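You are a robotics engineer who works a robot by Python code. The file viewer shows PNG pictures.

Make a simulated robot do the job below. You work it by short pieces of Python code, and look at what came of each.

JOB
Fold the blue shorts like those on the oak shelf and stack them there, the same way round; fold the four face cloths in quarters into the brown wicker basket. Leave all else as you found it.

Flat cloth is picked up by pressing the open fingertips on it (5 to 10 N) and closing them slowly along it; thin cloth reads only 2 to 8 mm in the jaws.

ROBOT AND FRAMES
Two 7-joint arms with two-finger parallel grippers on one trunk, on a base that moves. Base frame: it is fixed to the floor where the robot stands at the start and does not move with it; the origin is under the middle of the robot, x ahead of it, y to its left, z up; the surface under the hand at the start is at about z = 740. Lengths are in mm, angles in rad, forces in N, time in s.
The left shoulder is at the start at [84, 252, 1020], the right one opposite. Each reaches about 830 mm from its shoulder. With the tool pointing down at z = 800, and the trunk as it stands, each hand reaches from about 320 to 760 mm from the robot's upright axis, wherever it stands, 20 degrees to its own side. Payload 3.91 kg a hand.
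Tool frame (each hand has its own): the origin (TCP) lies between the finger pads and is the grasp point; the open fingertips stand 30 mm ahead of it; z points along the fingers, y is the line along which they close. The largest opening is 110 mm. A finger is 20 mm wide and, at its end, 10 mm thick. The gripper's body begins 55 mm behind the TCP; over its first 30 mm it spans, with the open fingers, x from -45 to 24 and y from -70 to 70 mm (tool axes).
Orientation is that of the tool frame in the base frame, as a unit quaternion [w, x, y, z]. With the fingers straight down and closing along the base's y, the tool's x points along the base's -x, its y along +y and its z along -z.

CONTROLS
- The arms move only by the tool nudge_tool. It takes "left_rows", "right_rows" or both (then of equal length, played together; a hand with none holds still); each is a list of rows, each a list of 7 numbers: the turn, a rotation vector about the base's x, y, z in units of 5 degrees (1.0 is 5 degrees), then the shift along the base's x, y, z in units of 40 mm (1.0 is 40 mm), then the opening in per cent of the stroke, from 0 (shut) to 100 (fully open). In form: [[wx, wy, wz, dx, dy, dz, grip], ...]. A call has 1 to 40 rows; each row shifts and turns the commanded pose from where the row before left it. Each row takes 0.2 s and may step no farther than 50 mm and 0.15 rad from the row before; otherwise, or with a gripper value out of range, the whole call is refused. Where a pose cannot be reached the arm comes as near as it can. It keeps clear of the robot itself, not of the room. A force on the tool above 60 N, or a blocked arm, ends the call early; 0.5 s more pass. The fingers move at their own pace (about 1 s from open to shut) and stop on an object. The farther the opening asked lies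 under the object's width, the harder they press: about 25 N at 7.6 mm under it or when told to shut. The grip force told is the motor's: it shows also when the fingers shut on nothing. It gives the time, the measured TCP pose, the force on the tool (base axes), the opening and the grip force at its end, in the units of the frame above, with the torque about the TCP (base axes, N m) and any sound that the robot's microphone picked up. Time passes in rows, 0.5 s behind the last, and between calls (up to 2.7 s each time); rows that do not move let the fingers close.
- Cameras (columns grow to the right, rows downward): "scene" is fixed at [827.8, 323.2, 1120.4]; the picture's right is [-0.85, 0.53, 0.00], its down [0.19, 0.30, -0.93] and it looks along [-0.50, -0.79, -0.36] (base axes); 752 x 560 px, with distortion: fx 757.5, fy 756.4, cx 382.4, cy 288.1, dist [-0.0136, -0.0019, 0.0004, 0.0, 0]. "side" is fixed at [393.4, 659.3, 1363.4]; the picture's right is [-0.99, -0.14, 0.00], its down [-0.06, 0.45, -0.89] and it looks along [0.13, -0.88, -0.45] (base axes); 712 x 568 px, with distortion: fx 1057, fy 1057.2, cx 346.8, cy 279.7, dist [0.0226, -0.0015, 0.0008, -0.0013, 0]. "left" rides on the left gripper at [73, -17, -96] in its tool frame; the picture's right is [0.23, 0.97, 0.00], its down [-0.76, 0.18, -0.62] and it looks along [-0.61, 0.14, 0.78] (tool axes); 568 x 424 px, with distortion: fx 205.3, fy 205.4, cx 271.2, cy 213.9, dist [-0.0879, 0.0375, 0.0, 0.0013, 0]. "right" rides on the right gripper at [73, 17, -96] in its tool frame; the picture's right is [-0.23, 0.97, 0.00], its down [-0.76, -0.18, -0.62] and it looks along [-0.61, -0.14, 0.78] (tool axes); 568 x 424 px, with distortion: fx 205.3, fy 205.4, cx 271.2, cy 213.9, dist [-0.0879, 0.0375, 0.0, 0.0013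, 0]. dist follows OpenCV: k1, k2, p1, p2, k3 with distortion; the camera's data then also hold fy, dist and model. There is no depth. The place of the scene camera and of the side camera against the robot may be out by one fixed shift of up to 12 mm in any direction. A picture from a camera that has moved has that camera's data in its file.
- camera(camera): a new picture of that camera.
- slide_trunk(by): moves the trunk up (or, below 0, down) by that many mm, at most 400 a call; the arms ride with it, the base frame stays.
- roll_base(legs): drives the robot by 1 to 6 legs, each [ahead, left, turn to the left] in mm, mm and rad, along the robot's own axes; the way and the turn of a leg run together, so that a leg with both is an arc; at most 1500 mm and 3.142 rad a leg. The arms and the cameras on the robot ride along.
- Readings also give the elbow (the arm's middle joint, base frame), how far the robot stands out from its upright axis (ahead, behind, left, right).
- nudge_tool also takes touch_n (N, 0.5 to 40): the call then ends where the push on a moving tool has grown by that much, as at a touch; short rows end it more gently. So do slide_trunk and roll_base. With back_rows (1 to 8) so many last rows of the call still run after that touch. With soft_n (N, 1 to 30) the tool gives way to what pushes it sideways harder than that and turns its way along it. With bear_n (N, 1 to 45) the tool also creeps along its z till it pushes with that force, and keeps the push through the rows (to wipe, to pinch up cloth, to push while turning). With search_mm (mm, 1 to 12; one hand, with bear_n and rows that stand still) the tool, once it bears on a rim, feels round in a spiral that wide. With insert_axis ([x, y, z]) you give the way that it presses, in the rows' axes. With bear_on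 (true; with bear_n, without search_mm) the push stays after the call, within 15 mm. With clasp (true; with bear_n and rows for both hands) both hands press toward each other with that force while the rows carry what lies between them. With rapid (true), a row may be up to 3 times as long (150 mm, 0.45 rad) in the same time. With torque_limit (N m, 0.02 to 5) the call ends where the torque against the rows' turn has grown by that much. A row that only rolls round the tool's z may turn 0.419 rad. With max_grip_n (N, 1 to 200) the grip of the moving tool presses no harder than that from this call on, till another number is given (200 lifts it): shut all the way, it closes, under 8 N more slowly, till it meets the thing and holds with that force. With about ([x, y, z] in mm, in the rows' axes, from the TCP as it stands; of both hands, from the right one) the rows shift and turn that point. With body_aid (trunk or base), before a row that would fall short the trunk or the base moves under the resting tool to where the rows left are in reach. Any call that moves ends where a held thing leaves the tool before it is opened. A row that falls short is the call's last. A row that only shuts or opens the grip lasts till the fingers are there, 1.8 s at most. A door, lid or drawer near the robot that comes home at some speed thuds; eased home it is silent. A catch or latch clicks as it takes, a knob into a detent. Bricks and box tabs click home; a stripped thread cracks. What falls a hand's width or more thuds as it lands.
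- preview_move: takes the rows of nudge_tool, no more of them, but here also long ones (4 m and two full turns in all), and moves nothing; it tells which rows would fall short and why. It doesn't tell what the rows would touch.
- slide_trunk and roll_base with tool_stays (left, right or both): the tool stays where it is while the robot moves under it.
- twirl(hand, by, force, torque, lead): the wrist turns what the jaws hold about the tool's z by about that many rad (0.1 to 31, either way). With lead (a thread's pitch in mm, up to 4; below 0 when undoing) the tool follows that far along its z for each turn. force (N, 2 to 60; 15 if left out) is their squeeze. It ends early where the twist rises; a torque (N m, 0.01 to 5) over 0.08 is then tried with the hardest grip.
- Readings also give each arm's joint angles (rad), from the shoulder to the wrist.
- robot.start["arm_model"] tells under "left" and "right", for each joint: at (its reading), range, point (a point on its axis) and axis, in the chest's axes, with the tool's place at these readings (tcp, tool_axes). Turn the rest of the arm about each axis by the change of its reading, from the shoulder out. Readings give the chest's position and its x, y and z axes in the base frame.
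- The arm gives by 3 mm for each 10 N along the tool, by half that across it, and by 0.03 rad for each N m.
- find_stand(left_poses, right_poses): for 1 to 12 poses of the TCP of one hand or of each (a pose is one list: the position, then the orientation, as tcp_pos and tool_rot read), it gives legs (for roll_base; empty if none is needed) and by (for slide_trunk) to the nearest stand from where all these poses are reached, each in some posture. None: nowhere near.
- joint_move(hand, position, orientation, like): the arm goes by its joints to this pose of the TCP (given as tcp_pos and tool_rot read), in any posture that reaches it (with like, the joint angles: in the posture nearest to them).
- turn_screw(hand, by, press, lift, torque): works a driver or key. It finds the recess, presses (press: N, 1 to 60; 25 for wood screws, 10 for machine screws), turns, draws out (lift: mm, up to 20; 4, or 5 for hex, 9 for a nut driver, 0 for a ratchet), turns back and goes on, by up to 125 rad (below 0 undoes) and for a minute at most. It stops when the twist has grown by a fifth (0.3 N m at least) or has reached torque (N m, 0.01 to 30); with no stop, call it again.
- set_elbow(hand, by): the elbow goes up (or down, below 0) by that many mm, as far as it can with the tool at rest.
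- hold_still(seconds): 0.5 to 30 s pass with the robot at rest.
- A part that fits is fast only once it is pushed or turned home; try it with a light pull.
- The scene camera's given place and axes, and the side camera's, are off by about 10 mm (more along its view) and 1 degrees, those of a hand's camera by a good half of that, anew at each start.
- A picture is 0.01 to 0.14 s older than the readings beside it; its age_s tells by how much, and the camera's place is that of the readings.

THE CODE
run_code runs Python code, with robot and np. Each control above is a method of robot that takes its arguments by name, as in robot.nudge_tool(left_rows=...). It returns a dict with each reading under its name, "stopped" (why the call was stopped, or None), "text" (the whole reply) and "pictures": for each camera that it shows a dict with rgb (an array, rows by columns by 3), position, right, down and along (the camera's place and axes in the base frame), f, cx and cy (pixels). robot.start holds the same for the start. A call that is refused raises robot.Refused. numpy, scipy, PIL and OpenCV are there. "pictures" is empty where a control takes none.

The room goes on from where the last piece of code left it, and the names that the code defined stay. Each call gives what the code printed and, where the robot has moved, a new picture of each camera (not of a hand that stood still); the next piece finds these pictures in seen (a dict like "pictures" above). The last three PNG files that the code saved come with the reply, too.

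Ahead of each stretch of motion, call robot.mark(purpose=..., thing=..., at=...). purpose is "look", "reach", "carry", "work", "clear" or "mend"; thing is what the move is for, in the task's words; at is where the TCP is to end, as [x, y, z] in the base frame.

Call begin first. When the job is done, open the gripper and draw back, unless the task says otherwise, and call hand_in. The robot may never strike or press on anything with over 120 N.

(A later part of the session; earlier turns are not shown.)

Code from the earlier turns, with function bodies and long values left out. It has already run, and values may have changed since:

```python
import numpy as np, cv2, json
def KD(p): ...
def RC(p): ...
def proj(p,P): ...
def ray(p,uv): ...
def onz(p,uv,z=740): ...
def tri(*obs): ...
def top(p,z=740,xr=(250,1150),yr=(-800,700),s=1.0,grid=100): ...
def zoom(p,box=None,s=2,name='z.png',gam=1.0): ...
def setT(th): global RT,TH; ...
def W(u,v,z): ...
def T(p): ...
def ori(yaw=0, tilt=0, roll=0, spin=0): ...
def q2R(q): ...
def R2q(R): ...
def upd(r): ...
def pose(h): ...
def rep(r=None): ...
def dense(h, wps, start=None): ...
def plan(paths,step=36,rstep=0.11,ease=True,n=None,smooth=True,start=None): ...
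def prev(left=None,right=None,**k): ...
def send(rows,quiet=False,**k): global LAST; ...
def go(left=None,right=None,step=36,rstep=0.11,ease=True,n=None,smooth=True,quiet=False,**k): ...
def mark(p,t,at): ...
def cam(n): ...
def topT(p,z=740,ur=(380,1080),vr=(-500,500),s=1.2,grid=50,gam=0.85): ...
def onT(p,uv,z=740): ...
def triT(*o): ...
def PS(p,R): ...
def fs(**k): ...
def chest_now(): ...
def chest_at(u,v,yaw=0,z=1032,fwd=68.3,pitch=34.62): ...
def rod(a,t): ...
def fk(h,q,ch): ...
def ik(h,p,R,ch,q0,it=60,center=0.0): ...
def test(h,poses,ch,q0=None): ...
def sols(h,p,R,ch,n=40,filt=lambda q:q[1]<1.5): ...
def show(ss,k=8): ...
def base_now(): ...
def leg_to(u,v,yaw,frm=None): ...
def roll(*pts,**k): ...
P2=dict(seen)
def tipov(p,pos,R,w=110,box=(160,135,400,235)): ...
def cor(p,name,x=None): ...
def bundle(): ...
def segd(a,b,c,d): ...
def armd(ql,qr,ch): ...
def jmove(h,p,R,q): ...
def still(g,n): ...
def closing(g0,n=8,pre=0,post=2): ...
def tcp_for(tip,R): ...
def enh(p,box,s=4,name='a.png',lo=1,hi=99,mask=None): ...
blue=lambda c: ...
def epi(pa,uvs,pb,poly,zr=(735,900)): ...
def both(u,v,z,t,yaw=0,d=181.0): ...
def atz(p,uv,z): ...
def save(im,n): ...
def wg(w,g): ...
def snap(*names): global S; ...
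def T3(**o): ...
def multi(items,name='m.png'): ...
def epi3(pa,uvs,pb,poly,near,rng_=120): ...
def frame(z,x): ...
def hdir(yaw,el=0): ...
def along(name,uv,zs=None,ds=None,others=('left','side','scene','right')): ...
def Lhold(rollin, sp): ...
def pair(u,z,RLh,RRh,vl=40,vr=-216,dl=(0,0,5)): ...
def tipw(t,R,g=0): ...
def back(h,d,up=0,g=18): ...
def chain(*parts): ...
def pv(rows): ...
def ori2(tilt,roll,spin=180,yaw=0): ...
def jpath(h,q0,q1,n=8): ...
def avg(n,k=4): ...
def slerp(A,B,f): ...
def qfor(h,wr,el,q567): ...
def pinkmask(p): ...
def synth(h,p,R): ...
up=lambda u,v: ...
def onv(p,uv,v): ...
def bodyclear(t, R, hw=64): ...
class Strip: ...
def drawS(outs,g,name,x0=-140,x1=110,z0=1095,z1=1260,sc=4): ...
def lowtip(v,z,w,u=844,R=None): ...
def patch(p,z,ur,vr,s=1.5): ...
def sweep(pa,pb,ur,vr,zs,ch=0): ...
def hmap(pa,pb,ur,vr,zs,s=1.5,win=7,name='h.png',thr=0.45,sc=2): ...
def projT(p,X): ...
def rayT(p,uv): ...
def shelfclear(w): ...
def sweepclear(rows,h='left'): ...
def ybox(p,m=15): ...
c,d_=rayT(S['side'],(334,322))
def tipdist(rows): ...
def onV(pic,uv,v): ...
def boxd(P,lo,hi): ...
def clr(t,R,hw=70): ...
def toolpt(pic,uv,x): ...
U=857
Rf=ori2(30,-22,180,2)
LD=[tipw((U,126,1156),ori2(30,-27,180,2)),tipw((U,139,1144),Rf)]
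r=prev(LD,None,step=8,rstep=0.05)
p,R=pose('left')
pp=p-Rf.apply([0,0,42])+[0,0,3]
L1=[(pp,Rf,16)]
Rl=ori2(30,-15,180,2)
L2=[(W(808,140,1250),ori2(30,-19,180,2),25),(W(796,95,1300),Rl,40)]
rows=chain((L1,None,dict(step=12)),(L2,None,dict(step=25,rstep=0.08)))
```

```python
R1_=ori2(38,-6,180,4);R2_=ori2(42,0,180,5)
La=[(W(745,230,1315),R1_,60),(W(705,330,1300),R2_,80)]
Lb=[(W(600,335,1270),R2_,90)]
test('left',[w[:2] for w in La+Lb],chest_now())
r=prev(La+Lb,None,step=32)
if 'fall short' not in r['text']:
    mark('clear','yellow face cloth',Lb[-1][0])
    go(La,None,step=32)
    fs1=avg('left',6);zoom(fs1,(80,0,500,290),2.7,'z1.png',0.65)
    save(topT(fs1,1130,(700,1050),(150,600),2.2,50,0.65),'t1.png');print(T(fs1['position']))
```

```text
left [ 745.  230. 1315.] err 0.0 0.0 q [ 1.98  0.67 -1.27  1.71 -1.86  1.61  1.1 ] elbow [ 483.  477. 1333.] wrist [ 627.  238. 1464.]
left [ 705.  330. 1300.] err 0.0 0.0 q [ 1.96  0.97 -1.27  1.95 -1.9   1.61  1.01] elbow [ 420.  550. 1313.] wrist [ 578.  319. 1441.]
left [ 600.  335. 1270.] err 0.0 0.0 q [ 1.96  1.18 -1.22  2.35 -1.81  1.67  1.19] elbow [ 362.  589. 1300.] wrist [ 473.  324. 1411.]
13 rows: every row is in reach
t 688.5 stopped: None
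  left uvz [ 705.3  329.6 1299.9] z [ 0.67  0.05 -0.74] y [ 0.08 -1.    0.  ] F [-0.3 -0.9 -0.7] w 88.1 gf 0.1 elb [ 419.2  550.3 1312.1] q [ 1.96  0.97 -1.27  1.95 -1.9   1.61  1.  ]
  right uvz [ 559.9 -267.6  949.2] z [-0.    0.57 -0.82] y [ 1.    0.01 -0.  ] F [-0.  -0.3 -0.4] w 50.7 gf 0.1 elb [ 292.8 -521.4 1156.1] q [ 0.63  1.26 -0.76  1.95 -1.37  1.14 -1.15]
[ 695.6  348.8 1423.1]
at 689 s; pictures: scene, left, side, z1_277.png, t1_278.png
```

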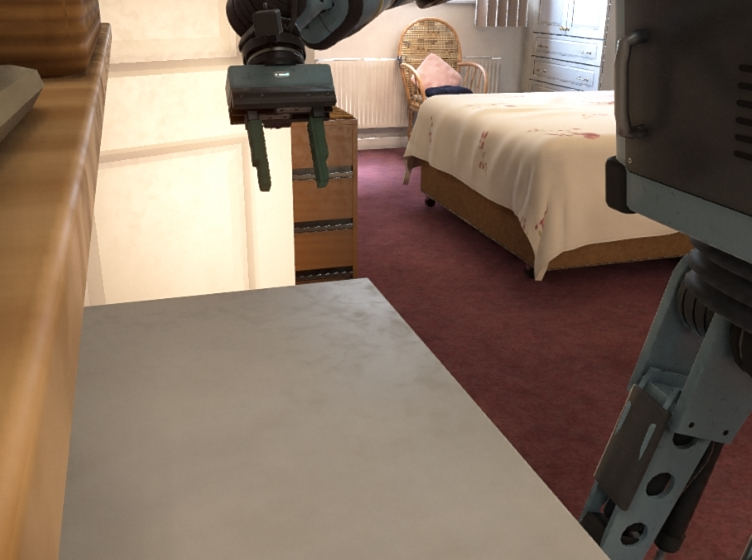

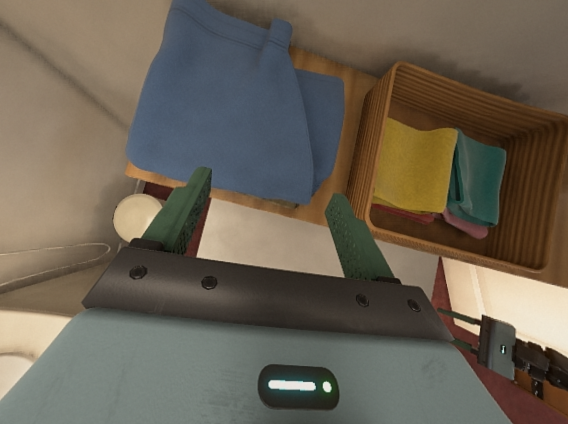

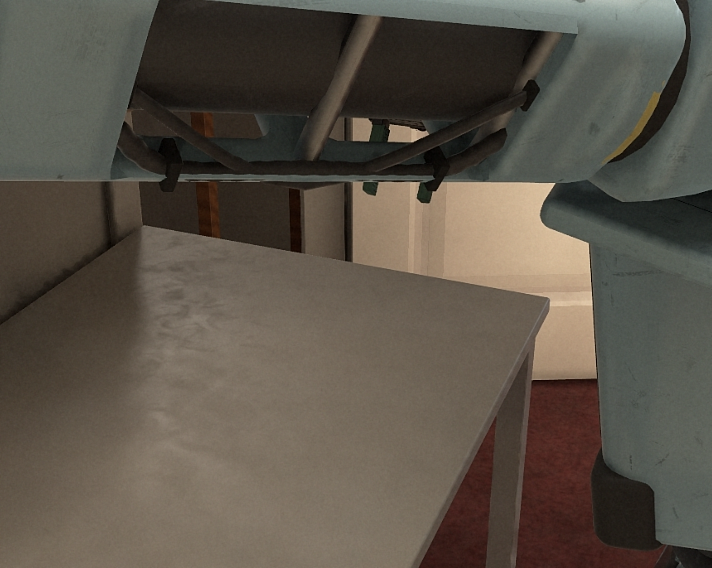

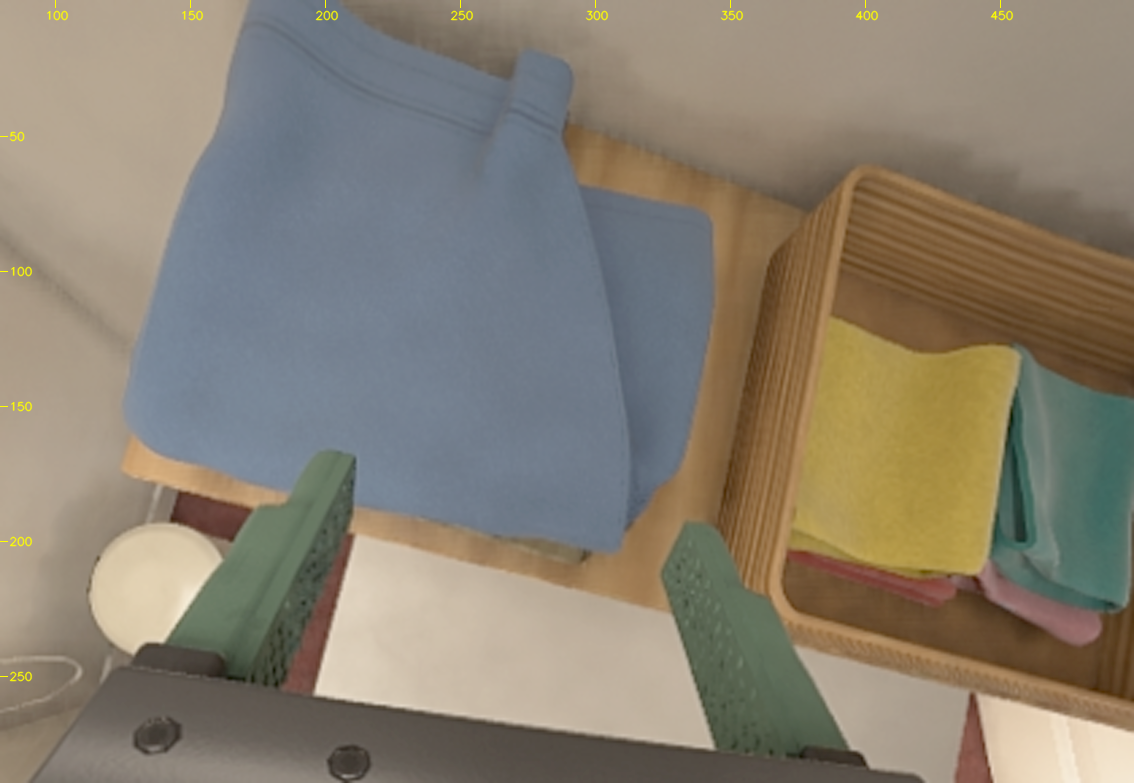

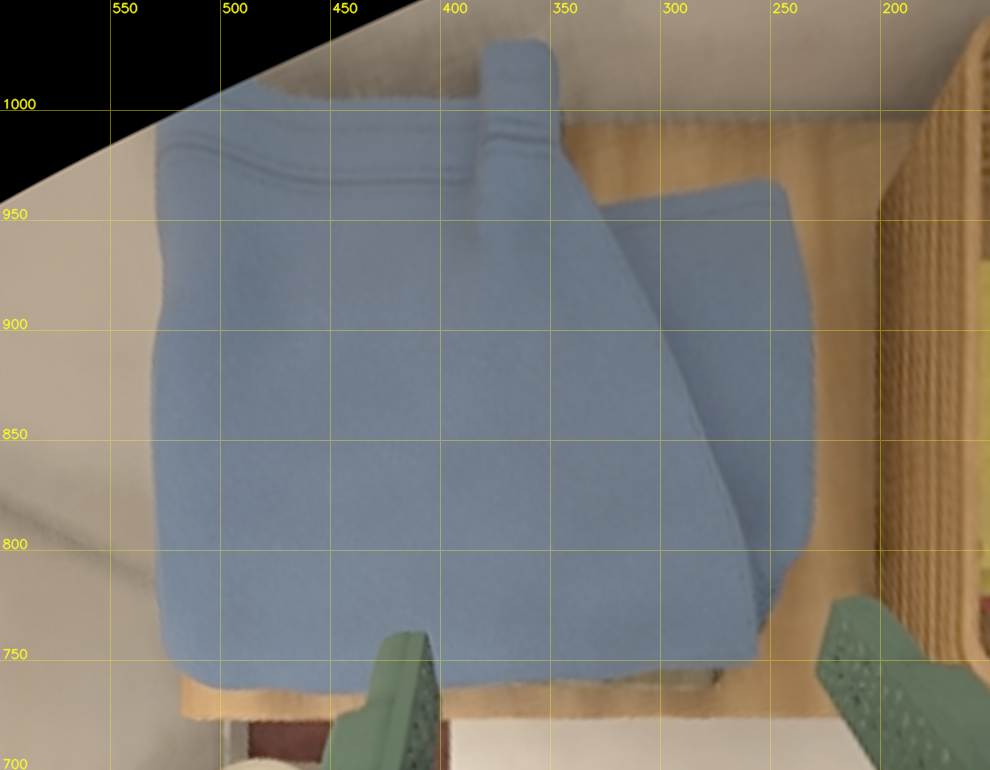

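```python
pics={}
for k,v in list(globals().items()):
    if isinstance(v,dict):
        if 'rgb' in v and 'position' in v: pics[k]=v
        else:
            for k2,v2 in v.items():
                if isinstance(v2,dict) and 'rgb' in v2 and 'position' in v2: pics[k+'.'+str(k2)]=v2
c=[]
for k,p in pics.items():
    P=T(p['position'])
    if P[2]>1230 and p['rgb'].shape[1]==568:
        try:
            uv=np.array(projT(p,[(860,380,1110)])).ravel()
        except Exception as e:
            uv=np.array(projT(p,(860,380,1110))).ravel()
        if 0<uv[0]<568 and 0<uv[1]<260: c.append(k);print(k,P.round(),uv.round(),p['rgb'][int(uv[1]),int(uv[0])])
```

```text
Traceback (most recent call last):
  File "code294", line 6, in <module>
    for k2,v2 in v.items():
                 ~~~~~~~^^
RuntimeError: dictionary changed size during iteration
at 689 s; pictures: none, as the robot has not moved
```

```python
def allpics():
    o={}
    for k,v in list(globals().items()):
        if isinstance(v,dict) and k!='pics':
            if 'rgb' in v and 'position' in v: o[k]=v
            else:
                for k2,v2 in list(v.items()):
                    if isinstance(v2,dict) and 'rgb' in v2 and 'position' in v2: o[k+'.'+str(k2)]=v2
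    return o
pics=allpics()
for k,p in pics.items():
    P=T(p['position'])
    if P[2]>1200 and p['rgb'].shape[1]==568:
        try:
            uv=np.array(projT(p,[(860,380,1110)])).ravel()
        except Exception as e:
            uv=np.array(projT(p,(860,380,1110))).ravel()
        if 0<uv[0]<568 and 0<uv[1]<260: print(k,P.round(),uv.round(),p['rgb'][int(uv[1]),int(uv[0])])
```

```text
seen.left [ 694.  346. 1419.] [247. 114.] [ 75  88 104]
v.seen.left [ 694.  346. 1419.] [247. 114.] [ 75  88 104]
v.P1.left [ 462.  173. 1333.] [372. 194.] [116 110  87]
v.P2.left [ 630.  355. 1354.] [316. 108.] [102  96  74]
v.P3.left [ 630.  355. 1353.] [316. 108.] [101  96  72]
v.P4.left [ 630.  354. 1353.] [316. 109.] [110 104  79]
v.P15.right [ 609.  173. 1426.] [390. 157.] [52 63 80]
v.P15.left [ 601.  499. 1426.] [149. 119.] [42 46 53]
v.P17.left [ 629.  410. 1369.] [281.  89.] [71 80 94]
v.P17.right [ 574.   80. 1325.] [412. 127.] [ 94 103 117]
v.red_after [ 830.  119. 1372.] [ 6. 84.] [ 81  90 105]
v.lq11 [ 869.  153. 1230.] [553. 244.] [128 106  84]
v.fs1 [ 696.  349. 1423.] [246. 119.] [ 75  88 104]
P1.left [ 462.  173. 1333.] [372. 194.] [116 110  87]
P2.left [ 630.  355. 1354.] [316. 108.] [102  96  74]
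P3.left [ 630.  355. 1353.] [316. 108.] [101  96  72]
P4.left [ 630.  354. 1353.] [316. 109.] [110 104  79]
P15.right [ 609.  173. 1426.] [390. 157.] [52 63 80]
P15.left [ 601.  499. 1426.] [149. 119.] [42 46 53]
P17.left [ 629.  410. 1369.] [281.  89.] [71 80 94]
P17.right [ 574.   80. 1325.] [412. 127.] [ 94 103 117]
red_after [ 830.  119. 1372.] [ 6. 84.] [ 81  90 105]
lq11 [ 869.  153. 1230.] [553. 244.] [128 106  84]
fs1 [ 696.  349. 1423.] [246. 119.] [ 75  88 104]
at 689 s; pictures: none, as the robot has not moved
```

```python
a=topT(P2['left'],1120,(700,1060),(-180,580),1.5,50,0.65)
b=topT(fs1,1140,(700,1060),(-180,580),1.5,50,0.65)
save(np.vstack([a,b]),'cmp.png')
zoom(P2['left'],(150,0,480,220),3.3,'z1.png',0.65)
a=topT(P2['left'],1162,(700,1020),(-180,230),1.4,50,0.65)
b=topT(fs1,1162,(700,1020),(-180,230),1.4,50,0.65)
save(np.hstack([a,b]),'cmp2.png')
```

```text
at 689 s; pictures: cmp_279.png, z1_280.png, cmp2_281.png
```

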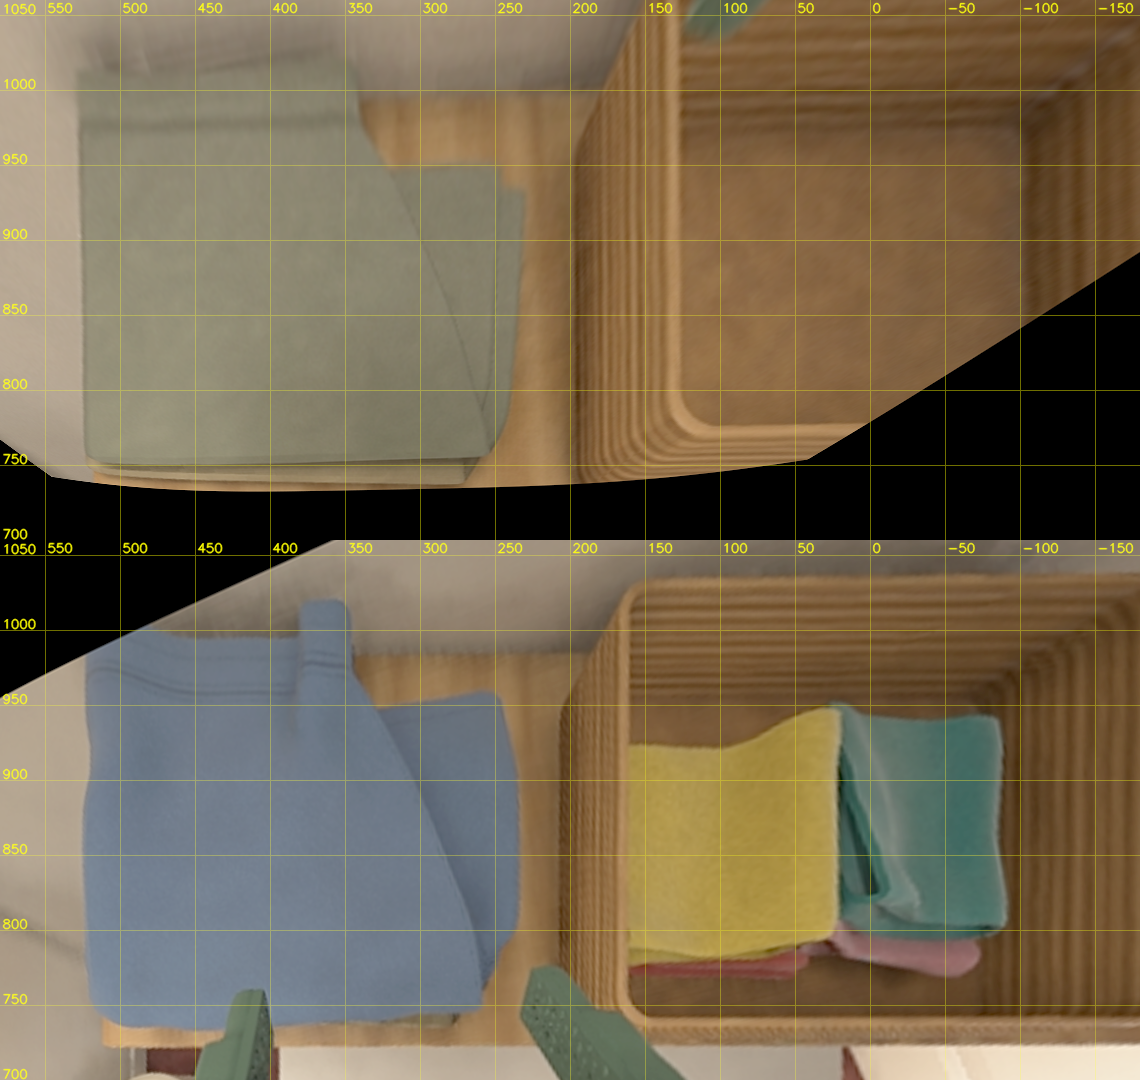

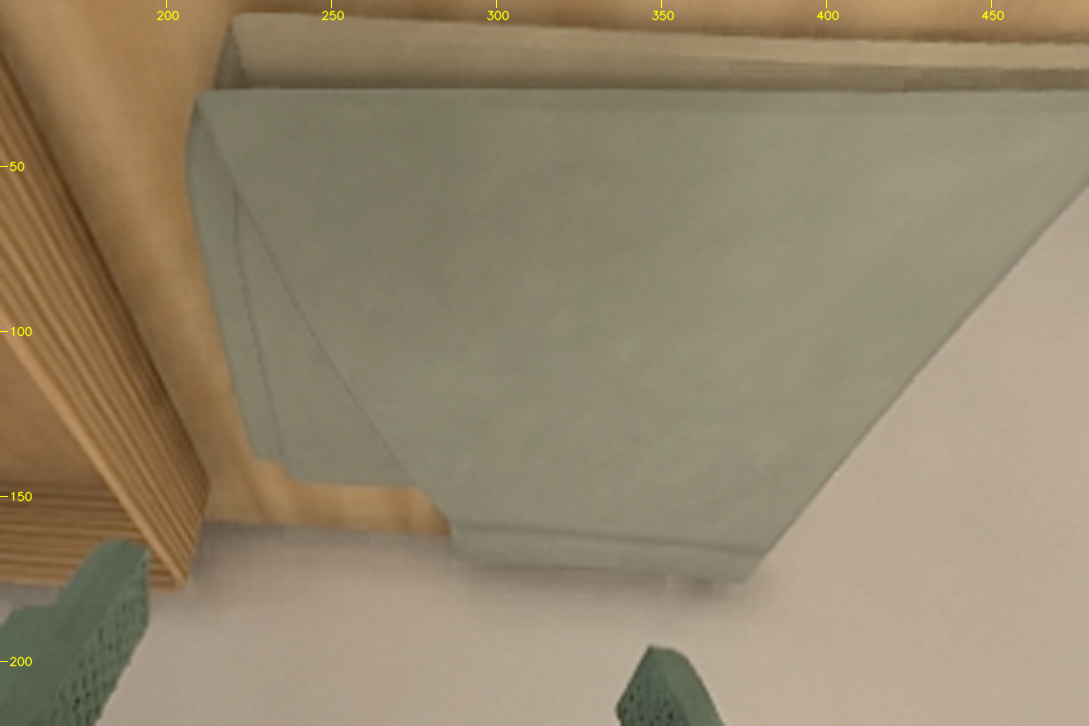

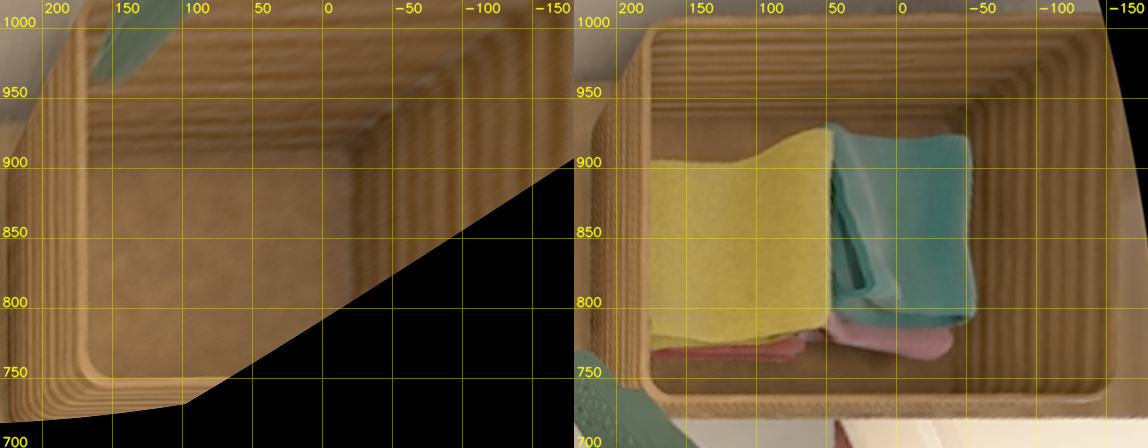

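```python
go(Lb,None,step=32)
fs2=avg('left',4);zoom(fs2,(80,0,520,260),2.6,'z1.png',0.65)
```

```text
t 690.0 stopped: None
  left uvz [ 600.   335.  1269.7] z [ 0.67  0.06 -0.74] y [ 0.09 -1.    0.  ] F [-0.2 -0.9 -0.8] w 99.2 gf 0.0 elb [ 363.7  589.4 1297. ] q [ 1.93  1.18 -1.19  2.35 -1.82  1.68  1.2 ]
  right uvz [ 559.9 -267.6  949.1] z [-0.    0.57 -0.82] y [ 1.    0.01 -0.  ] F [-0.4 -0.7 -0.5] w 50.7 gf 0.0 elb [ 292.8 -521.4 1156.1] q [ 0.63  1.26 -0.76  1.95 -1.37  1.14 -1.15]
at 690 s; pictures: scene, left, side, z1_282.png
```

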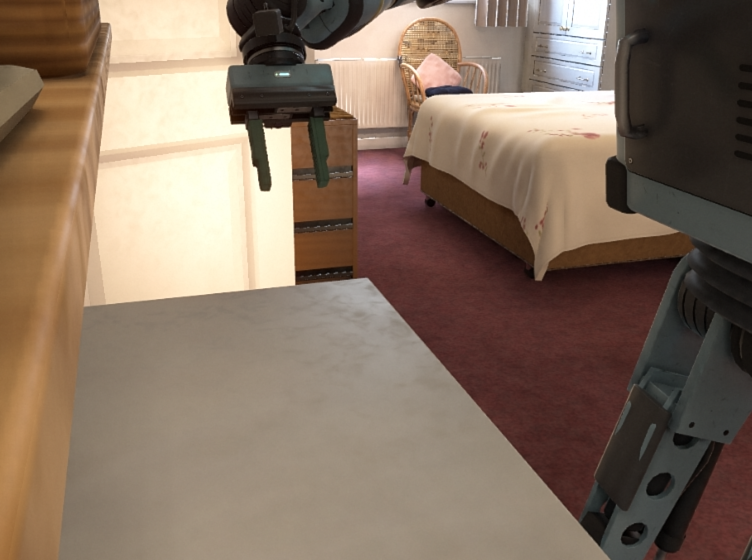

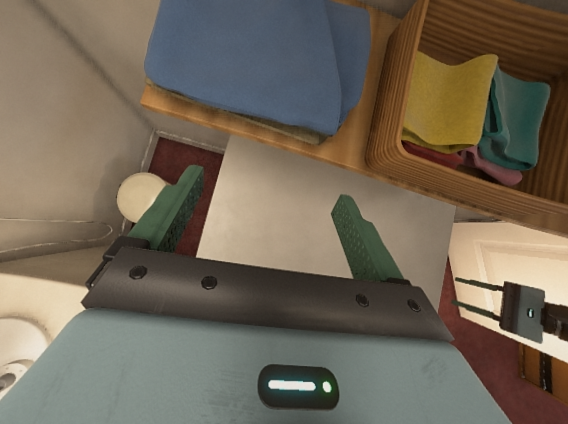

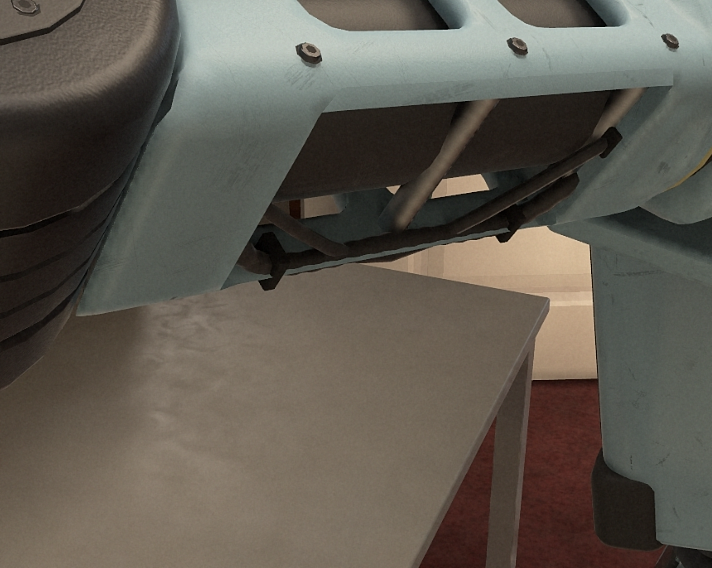

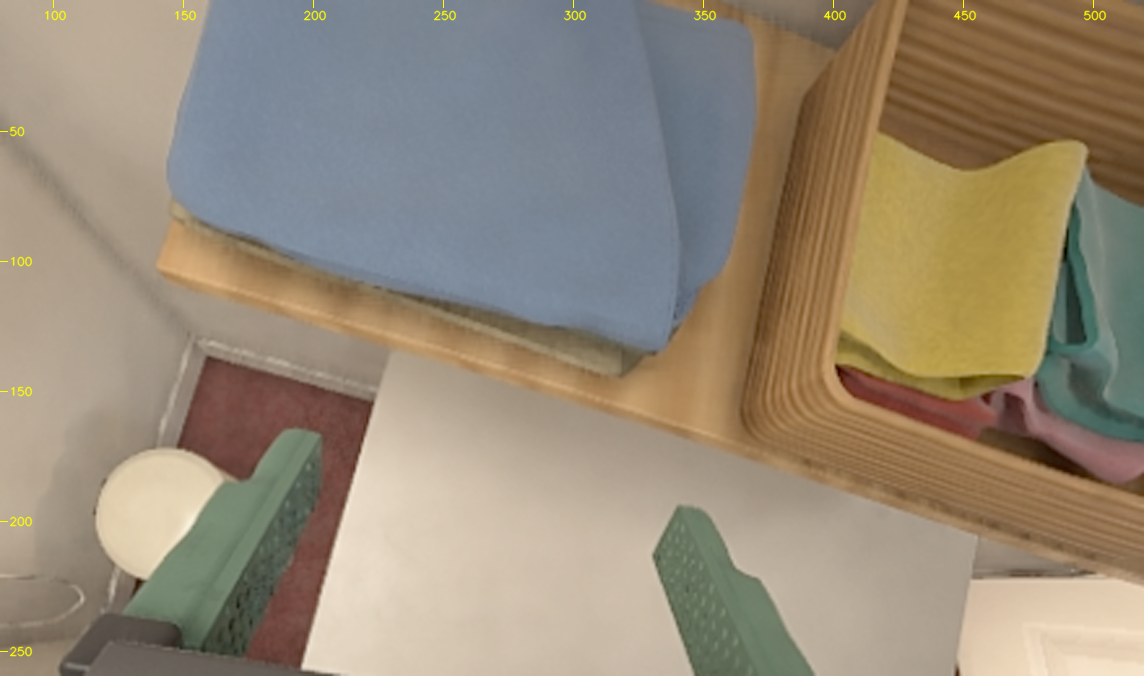

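Request:
hand_in()

```text
Handed in.
```

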